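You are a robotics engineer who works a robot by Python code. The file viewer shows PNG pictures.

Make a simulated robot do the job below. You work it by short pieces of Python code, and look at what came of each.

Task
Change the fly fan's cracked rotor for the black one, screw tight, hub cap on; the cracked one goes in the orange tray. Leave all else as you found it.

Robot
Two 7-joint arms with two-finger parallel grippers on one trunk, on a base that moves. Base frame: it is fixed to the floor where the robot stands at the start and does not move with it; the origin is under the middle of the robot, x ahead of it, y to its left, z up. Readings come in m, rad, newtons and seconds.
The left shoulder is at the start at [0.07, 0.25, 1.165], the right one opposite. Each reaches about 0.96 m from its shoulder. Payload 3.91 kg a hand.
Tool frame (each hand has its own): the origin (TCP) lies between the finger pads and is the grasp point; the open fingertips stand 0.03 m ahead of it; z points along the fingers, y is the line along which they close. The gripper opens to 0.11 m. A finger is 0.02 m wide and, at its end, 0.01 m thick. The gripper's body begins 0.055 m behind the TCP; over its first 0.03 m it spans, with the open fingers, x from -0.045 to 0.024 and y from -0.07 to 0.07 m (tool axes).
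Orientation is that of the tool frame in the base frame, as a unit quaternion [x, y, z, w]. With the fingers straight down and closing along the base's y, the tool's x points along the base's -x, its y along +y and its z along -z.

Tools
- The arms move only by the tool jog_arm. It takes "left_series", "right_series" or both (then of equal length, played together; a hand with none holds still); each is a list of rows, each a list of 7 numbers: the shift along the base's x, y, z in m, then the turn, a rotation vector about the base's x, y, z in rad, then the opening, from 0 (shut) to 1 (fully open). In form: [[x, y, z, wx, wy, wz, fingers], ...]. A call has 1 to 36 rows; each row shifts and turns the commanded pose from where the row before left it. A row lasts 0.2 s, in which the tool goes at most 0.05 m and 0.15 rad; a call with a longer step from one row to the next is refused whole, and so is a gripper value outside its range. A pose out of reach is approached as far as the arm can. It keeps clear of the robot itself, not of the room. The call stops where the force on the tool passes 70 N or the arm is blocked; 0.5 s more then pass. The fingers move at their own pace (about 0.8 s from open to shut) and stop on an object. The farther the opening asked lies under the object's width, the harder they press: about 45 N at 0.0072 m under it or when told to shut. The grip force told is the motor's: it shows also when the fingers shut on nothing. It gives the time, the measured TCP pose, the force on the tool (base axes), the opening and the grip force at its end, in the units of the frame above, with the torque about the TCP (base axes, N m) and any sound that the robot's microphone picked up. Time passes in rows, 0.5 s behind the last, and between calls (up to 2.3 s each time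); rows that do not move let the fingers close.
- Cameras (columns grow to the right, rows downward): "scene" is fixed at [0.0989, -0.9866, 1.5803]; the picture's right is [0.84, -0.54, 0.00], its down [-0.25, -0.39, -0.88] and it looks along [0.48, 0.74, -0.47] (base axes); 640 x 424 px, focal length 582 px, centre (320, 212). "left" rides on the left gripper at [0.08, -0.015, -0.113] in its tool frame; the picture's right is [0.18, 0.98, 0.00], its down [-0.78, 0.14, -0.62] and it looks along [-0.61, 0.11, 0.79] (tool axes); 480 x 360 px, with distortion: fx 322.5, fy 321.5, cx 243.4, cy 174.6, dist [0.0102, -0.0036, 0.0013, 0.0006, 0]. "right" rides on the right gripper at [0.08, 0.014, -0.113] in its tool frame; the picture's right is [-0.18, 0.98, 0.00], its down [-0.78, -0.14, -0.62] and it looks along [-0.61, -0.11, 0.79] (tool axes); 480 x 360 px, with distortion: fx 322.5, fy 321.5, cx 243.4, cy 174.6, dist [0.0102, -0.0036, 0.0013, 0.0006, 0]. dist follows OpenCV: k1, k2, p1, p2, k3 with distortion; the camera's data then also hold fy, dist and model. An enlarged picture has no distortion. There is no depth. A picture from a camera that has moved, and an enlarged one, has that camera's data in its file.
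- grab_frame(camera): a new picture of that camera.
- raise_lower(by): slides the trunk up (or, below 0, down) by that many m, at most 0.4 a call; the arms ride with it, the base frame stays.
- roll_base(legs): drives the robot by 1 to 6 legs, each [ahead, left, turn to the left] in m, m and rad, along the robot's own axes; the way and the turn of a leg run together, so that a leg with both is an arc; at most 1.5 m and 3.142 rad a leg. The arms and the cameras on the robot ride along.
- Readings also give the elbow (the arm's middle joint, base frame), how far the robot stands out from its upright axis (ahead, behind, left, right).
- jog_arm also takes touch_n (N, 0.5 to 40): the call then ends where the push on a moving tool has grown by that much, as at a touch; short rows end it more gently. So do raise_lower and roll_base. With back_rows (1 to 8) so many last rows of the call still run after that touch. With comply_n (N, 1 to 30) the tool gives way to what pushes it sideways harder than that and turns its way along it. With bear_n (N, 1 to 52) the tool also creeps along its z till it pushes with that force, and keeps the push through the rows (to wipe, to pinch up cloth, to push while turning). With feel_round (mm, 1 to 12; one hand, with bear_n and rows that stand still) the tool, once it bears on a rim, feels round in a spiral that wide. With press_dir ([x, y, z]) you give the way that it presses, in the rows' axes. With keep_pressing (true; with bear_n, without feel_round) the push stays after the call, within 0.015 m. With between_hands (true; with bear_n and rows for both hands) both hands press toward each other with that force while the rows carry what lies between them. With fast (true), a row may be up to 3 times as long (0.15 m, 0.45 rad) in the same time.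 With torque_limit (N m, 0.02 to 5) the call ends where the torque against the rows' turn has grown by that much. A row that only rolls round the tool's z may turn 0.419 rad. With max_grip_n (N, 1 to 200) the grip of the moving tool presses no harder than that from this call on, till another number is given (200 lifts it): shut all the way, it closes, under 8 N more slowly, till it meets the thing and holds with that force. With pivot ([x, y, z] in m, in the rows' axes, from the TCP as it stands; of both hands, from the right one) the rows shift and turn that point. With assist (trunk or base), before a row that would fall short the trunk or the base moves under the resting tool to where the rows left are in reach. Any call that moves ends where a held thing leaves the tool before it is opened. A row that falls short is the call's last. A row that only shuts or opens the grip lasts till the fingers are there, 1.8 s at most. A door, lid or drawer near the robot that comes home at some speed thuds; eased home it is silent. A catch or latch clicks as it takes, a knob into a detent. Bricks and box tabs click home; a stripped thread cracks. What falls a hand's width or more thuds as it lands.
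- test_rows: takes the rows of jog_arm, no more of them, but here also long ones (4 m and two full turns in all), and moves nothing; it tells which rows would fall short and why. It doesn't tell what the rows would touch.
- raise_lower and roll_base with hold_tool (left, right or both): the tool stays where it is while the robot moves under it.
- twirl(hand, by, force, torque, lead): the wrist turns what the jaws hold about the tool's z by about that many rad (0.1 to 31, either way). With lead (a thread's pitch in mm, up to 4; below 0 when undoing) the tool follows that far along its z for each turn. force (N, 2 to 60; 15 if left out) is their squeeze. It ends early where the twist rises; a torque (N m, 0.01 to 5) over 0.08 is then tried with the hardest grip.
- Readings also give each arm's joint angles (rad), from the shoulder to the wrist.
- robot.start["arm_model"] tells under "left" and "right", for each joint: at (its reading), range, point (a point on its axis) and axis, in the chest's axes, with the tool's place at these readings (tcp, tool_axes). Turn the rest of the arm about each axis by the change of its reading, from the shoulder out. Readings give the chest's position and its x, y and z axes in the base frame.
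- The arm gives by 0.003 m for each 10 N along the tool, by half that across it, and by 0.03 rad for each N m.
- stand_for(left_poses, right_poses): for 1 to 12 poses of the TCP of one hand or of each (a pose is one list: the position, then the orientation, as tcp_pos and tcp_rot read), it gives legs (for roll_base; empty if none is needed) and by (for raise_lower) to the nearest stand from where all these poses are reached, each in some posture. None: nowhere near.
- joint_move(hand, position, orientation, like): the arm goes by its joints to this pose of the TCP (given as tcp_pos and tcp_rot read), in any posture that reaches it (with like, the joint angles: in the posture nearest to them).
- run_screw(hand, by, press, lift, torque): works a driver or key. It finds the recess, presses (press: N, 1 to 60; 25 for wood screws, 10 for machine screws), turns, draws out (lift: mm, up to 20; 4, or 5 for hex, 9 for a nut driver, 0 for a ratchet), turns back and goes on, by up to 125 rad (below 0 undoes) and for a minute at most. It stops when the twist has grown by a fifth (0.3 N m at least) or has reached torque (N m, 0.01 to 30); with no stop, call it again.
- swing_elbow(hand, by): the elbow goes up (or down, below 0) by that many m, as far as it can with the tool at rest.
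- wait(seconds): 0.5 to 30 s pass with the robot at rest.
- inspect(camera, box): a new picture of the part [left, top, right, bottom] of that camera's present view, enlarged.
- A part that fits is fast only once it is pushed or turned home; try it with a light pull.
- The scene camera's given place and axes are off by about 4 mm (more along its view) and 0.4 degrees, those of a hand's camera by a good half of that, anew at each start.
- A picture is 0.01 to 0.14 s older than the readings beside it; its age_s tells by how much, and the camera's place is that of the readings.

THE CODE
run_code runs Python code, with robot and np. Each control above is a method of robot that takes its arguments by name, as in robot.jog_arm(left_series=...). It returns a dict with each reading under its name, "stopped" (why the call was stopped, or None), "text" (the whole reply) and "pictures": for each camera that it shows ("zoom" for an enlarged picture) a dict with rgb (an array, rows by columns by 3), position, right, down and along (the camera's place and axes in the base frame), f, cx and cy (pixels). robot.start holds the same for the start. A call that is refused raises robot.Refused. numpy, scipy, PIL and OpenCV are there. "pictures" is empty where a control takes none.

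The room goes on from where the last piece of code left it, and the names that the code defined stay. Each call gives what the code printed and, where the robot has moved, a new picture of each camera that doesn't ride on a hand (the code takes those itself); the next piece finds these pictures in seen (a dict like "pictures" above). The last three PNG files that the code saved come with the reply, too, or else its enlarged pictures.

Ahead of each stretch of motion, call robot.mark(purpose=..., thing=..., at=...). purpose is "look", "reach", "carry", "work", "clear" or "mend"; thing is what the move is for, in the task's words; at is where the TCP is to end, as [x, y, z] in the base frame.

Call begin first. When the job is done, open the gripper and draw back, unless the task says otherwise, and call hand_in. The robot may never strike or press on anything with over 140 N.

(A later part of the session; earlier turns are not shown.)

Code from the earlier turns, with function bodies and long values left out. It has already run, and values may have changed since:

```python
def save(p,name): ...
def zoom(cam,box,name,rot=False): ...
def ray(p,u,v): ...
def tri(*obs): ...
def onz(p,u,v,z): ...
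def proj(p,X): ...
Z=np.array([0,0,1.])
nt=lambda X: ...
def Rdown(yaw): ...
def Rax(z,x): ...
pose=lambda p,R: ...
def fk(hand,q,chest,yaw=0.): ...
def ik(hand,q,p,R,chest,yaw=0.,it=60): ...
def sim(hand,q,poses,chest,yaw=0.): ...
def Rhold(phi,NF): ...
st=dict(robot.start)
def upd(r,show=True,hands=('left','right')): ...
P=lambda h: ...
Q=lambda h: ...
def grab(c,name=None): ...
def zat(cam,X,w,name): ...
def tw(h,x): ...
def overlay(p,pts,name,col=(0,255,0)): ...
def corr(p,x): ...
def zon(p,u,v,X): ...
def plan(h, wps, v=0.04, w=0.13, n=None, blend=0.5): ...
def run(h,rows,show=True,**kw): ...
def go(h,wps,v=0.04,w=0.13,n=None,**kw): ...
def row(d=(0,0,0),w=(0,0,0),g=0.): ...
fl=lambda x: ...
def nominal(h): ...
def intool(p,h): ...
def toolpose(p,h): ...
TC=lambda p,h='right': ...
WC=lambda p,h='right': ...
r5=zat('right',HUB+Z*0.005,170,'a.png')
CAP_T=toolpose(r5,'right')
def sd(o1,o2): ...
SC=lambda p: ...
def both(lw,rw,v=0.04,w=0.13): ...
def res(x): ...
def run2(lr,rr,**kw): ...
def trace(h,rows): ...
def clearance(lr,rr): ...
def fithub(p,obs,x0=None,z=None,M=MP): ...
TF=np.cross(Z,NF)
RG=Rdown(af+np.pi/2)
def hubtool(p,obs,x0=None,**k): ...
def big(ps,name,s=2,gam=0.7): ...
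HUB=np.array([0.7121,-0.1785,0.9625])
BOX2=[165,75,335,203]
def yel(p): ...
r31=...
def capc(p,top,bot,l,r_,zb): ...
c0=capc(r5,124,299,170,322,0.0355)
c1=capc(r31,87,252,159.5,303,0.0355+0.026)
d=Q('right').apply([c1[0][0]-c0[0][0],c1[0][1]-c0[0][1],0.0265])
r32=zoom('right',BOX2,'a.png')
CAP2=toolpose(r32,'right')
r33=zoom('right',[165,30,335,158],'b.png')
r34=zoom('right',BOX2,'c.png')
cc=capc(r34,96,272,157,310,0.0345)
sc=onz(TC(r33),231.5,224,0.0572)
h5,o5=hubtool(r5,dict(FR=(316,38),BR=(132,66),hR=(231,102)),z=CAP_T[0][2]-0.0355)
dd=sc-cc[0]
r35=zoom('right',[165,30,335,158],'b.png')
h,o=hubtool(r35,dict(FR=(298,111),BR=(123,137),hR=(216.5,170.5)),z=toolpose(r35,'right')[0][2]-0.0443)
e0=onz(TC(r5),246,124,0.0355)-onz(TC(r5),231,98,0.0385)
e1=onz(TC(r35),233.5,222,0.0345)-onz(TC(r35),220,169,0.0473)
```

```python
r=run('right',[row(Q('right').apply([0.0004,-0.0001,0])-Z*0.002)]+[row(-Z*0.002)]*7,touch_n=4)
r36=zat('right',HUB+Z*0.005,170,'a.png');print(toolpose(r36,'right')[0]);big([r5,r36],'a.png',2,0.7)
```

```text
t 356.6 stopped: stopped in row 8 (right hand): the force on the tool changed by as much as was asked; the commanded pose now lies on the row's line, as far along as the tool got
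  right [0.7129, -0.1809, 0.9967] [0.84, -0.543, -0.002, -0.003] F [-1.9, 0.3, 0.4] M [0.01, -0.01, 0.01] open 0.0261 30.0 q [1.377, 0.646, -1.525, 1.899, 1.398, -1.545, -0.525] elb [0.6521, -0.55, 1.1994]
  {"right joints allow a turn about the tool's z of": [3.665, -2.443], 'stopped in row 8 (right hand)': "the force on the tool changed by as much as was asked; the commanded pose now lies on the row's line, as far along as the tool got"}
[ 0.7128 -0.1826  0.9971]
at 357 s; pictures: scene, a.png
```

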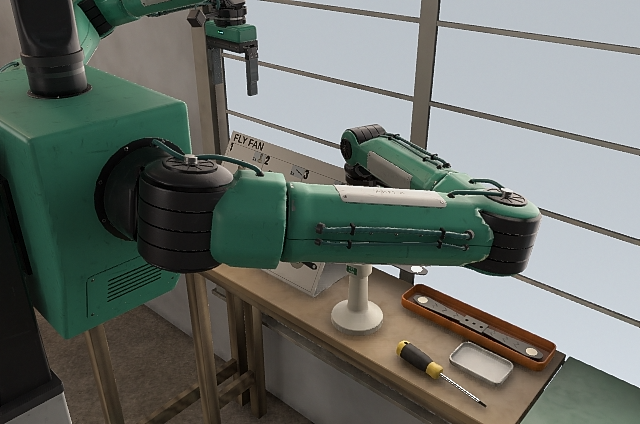

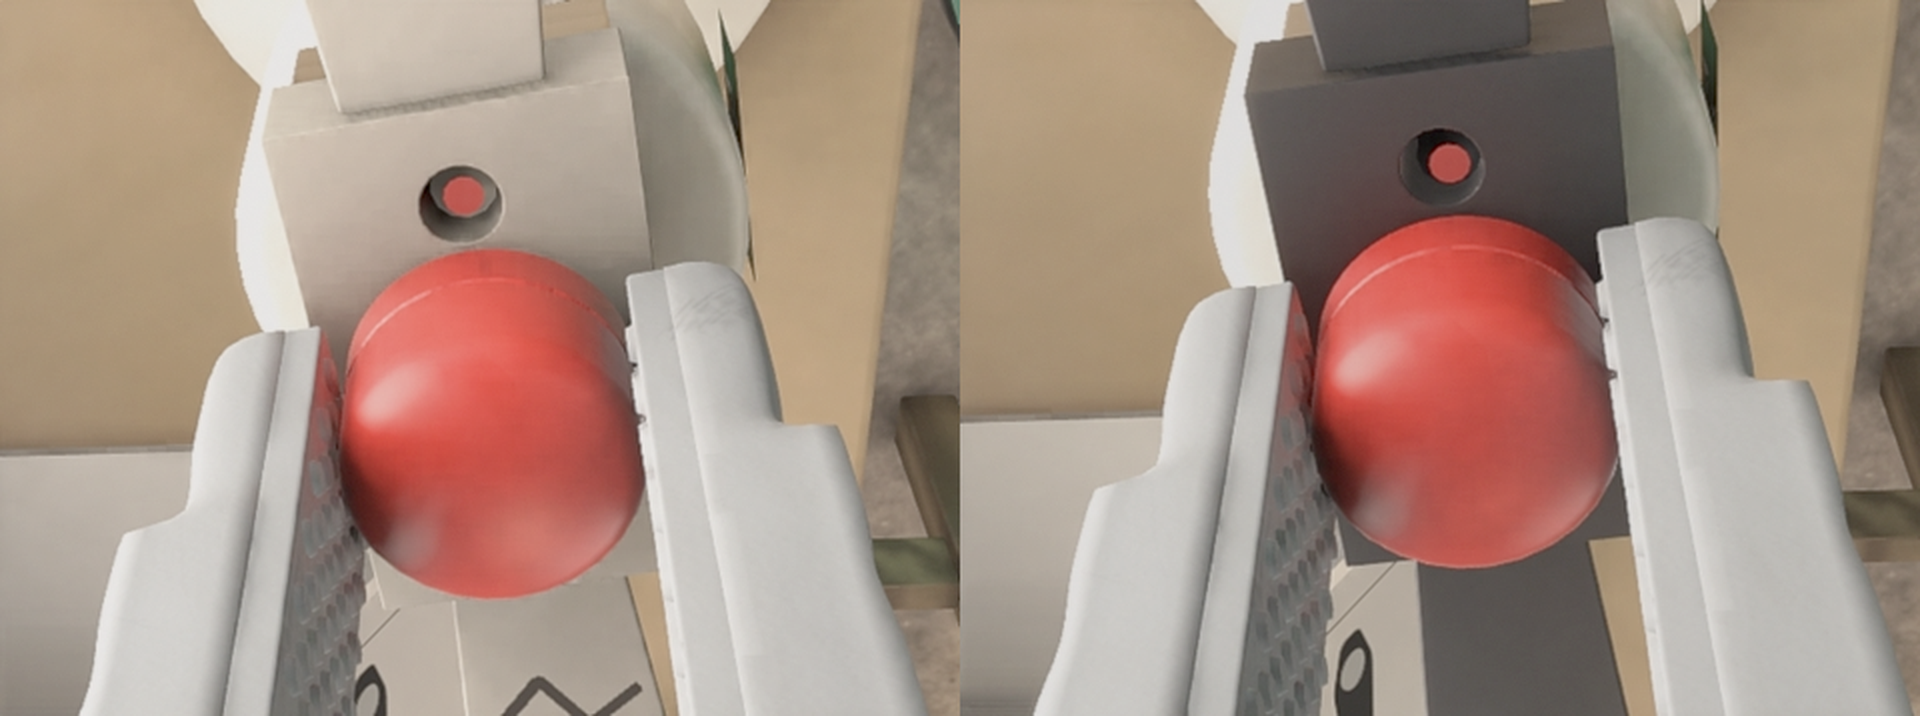

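```python
robot.mark(purpose='work',thing='hub cap',at=fl(P('right')-Z*0.001))
r=run('right',[row()]*6,bear_n=18)
r37=zat('right',HUB+Z*0.005,170,'a.png');print(toolpose(r37,'right')[0]);big([r36,r37],'a.png',2,0.7)
```

```text
t 358.0 stopped: None
  right [0.712, -0.181, 0.9967] [0.84, -0.543, -0.001, -0.004] F [-2.2, -0.5, 18.5] M [-0.05, 0.08, 0.0] open 0.0261 30.7 q [1.372, 0.642, -1.525, 1.894, 1.391, -1.541, -0.529] elb [0.6501, -0.5509, 1.1985]
  {'left_mean force': [0.12, 0.04, 0.16], 'right_mean force': [-1.39, -0.63, 14.66], "right joints allow a turn about the tool's z of": [3.665, -2.443], 'heard': 'snap'}
[ 0.7127 -0.1818  0.9963]
at 358 s; pictures: scene, a.png
```

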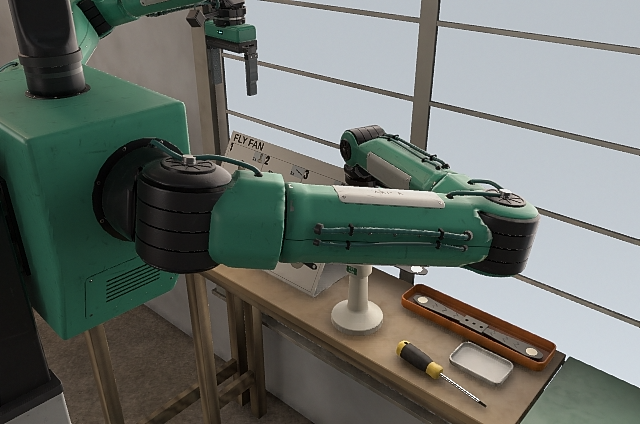

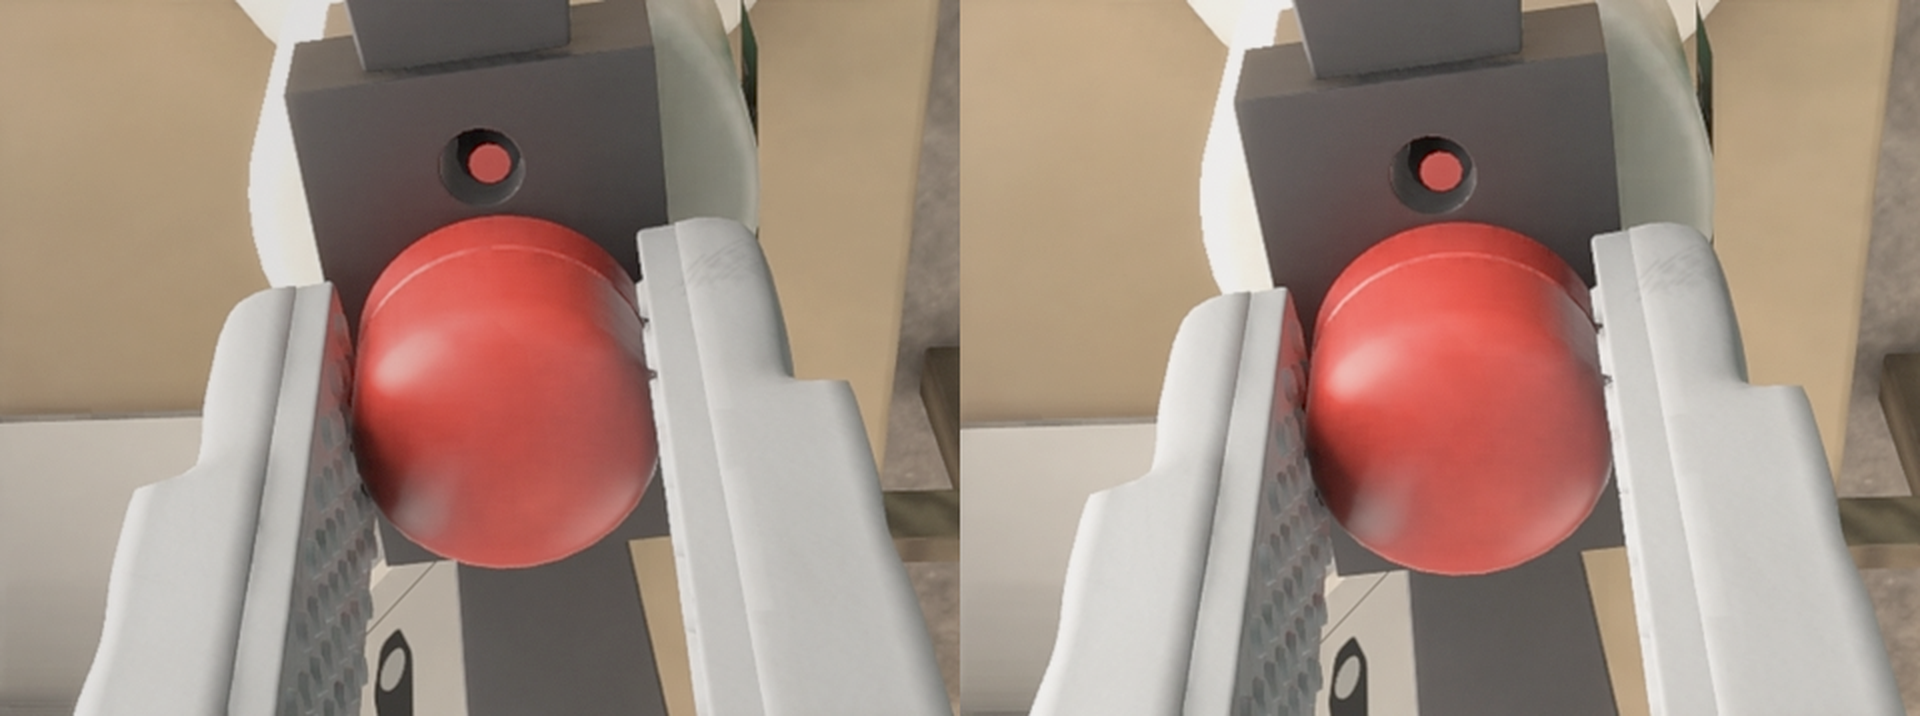

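```python
r=upd(robot.wait(seconds=0.5),hands=('right',))
```

```text
t 358.5 stopped: None
  right [0.712, -0.181, 0.9967] [0.84, -0.543, -0.001, -0.004] F [-1.9, -1.9, 17.9] M [-0.03, 0.07, 0.03] open 0.0261 30.9 q [1.372, 0.642, -1.525, 1.894, 1.391, -1.541, -0.529] elb [0.6494, -0.5533, 1.197]
  {'left_mean force': [-0.17, -0.04, 0.17], 'right_mean force': [-2.48, -1.47, 17.95]}
at 359 s; pictures: scene
```

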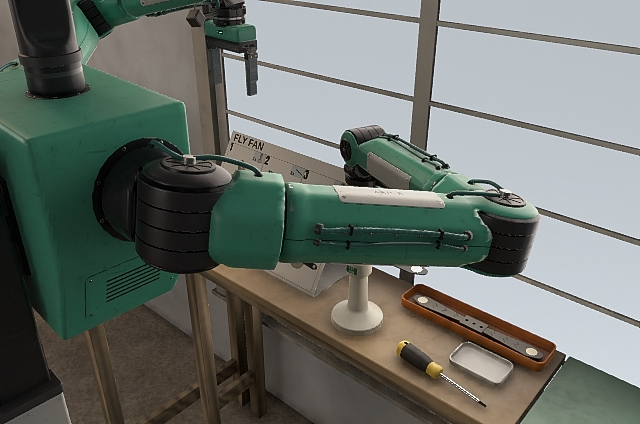

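```python
r=run('right',[row([-0.0003,-0.0002,0]),row(),row()])
F=np.array(r['right_mean force'])
if F[2]>4:
    r=run('right',[row(Z*(F[2]-1)*0.00015)]*2+[row()]*3)
```

```text
t 359.2 stopped: None
  right [0.712, -0.181, 0.9967] [0.84, -0.543, 0.0, -0.005] F [-0.6, -0.1, 17.0] M [0.0, 0.03, -0.01] open 0.0261 30.2 q [1.372, 0.646, -1.525, 1.895, 1.391, -1.539, -0.527] elb [0.6503, -0.5481, 1.1995]
  {'left_mean force': [0.25, 0.26, 0.26], 'right_mean force': [-1.16, 0.06, 17.1], "right joints allow a turn about the tool's z of": [3.665, -2.443]}
t 360.3 stopped: None
  right [0.712, -0.181, 0.9967] [0.84, -0.543, -0.001, -0.005] F [-2.1, -0.1, 8.6] M [0.01, 0.05, -0.03] open 0.0261 30.3 q [1.372, 0.644, -1.525, 1.897, 1.391, -1.541, -0.527] elb [0.6503, -0.5481, 1.1995]
  {'left_mean force': [0.14, -0.33, -0.09], 'right_mean force': [-1.76, -0.14, 8.83], "right joints allow a turn about the tool's z of": [3.665, -2.443]}
at 360 s; pictures: scene
```

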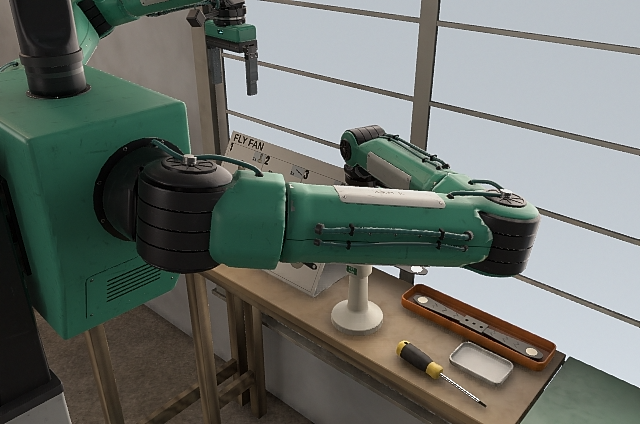

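```python
F0=8.83
r=run('right',[row([-0.0002,0,0.003])]+[row()]*3);F1=r['right_mean force'][2]
k=0.003/max(F0-F1,1);print(k)
if F1>-0.7 and 'heard' not in r:
    r=run('right',[row(Z*min(0.003,(F1+1.2)*k))]+[row()]*4)
```

```text
t 361.2 stopped: None
  right [0.7121, -0.181, 0.9967] [0.84, -0.543, -0.001, -0.005] F [-1.0, 2.0, 1.9] M [0.04, -0.05, 0.0] open 0.0261 30.1 q [1.372, 0.644, -1.524, 1.899, 1.391, -1.543, -0.525] elb [0.6503, -0.5481, 1.1995]
  {'left_mean force': [-0.25, 0.16, -0.04], 'right_mean force': [-1.46, 0.61, 1.78], "right joints allow a turn about the tool's z of": [3.665, -2.443]}
0.000425531914893617
t 362.3 stopped: None
  right [0.7124, -0.1812, 0.9968] [0.84, -0.543, -0.002, -0.004] F [-2.0, 2.1, -3.4] M [0.09, 0.0, 0.06] open 0.0261 30.3 q [1.372, 0.646, -1.524, 1.899, 1.393, -1.543, -0.525] elb [0.6503, -0.5481, 1.1995]
  {'left_mean force': [0.36, -0.02, 0.13], 'right_mean force': [-1.29, 0.86, -3.37], "right joints allow a turn about the tool's z of": [3.665, -2.443]}
at 362 s; pictures: scene
```

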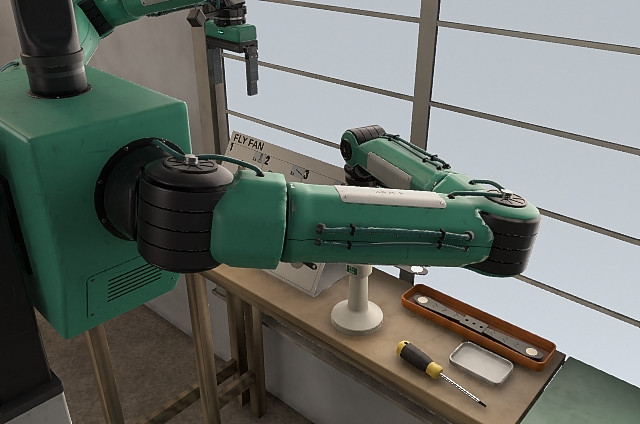

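```python
END=np.array([0.66,-0.30,1.24])
robot.mark(purpose='clear',thing='hub cap',at=fl(END))
r=run('right',[row(-Z*0.001),row(g=0.05/0.11)])
if 'heard' not in r:
    go('right',[(P('right')+Z*0.06,None,0.07),(END,None,0.11)])
    R14=grab('right','a.png')
    s13=zoom('scene',[290,215,440,340],'b.png');s14=zoom('scene',[385,270,565,420],'c.png')
```

```text
t 363.0 stopped: None
  right [0.7128, -0.1811, 0.9966] [0.84, -0.543, 0.001, -0.001] F [-0.1, 1.2, 0.0] M [-0.02, -0.01, 0.0] open 0.05 0.1 q [1.375, 0.642, -1.524, 1.897, 1.393, -1.55, -0.524] elb [0.6496, -0.5469, 1.1961]
  {"right joints allow a turn about the tool's z of": [3.665, -2.443]}
t 365.6 stopped: None
  right [0.6595, -0.3022, 1.2397] [0.84, -0.543, 0.002, -0.002] F [1.3, -0.3, 0.2] M [0.0, 0.02, 0.03] open 0.1081 0.0 q [1.815, 0.941, -1.361, 2.103, 1.904, -1.838, -0.553] elb [0.5915, -0.6518, 1.3284]
  {"right joints allow a turn about the tool's z of": [3.665, -2.443]}
at 366 s; pictures: scene, a.png, b.png, c.png
```

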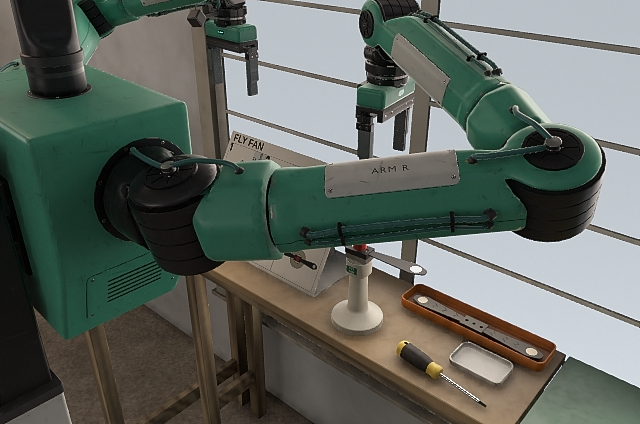

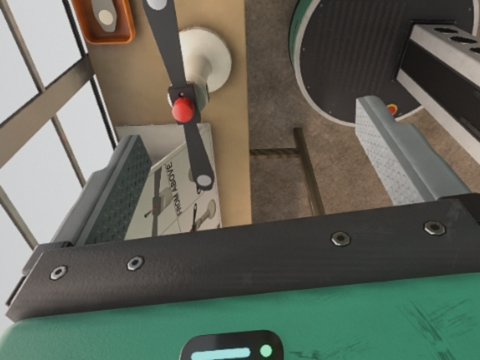

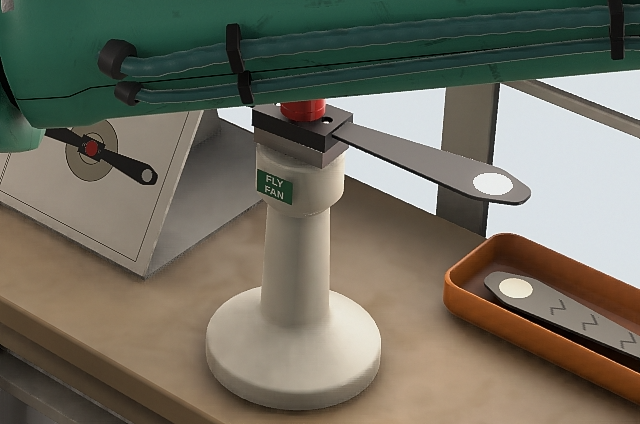

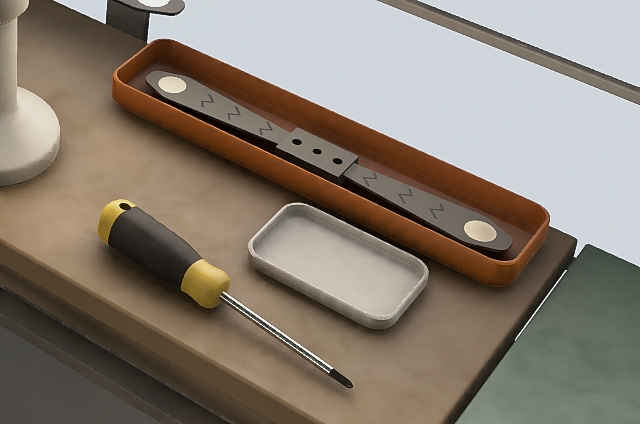

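Request:
hand_in()

```text
Handed in.
```

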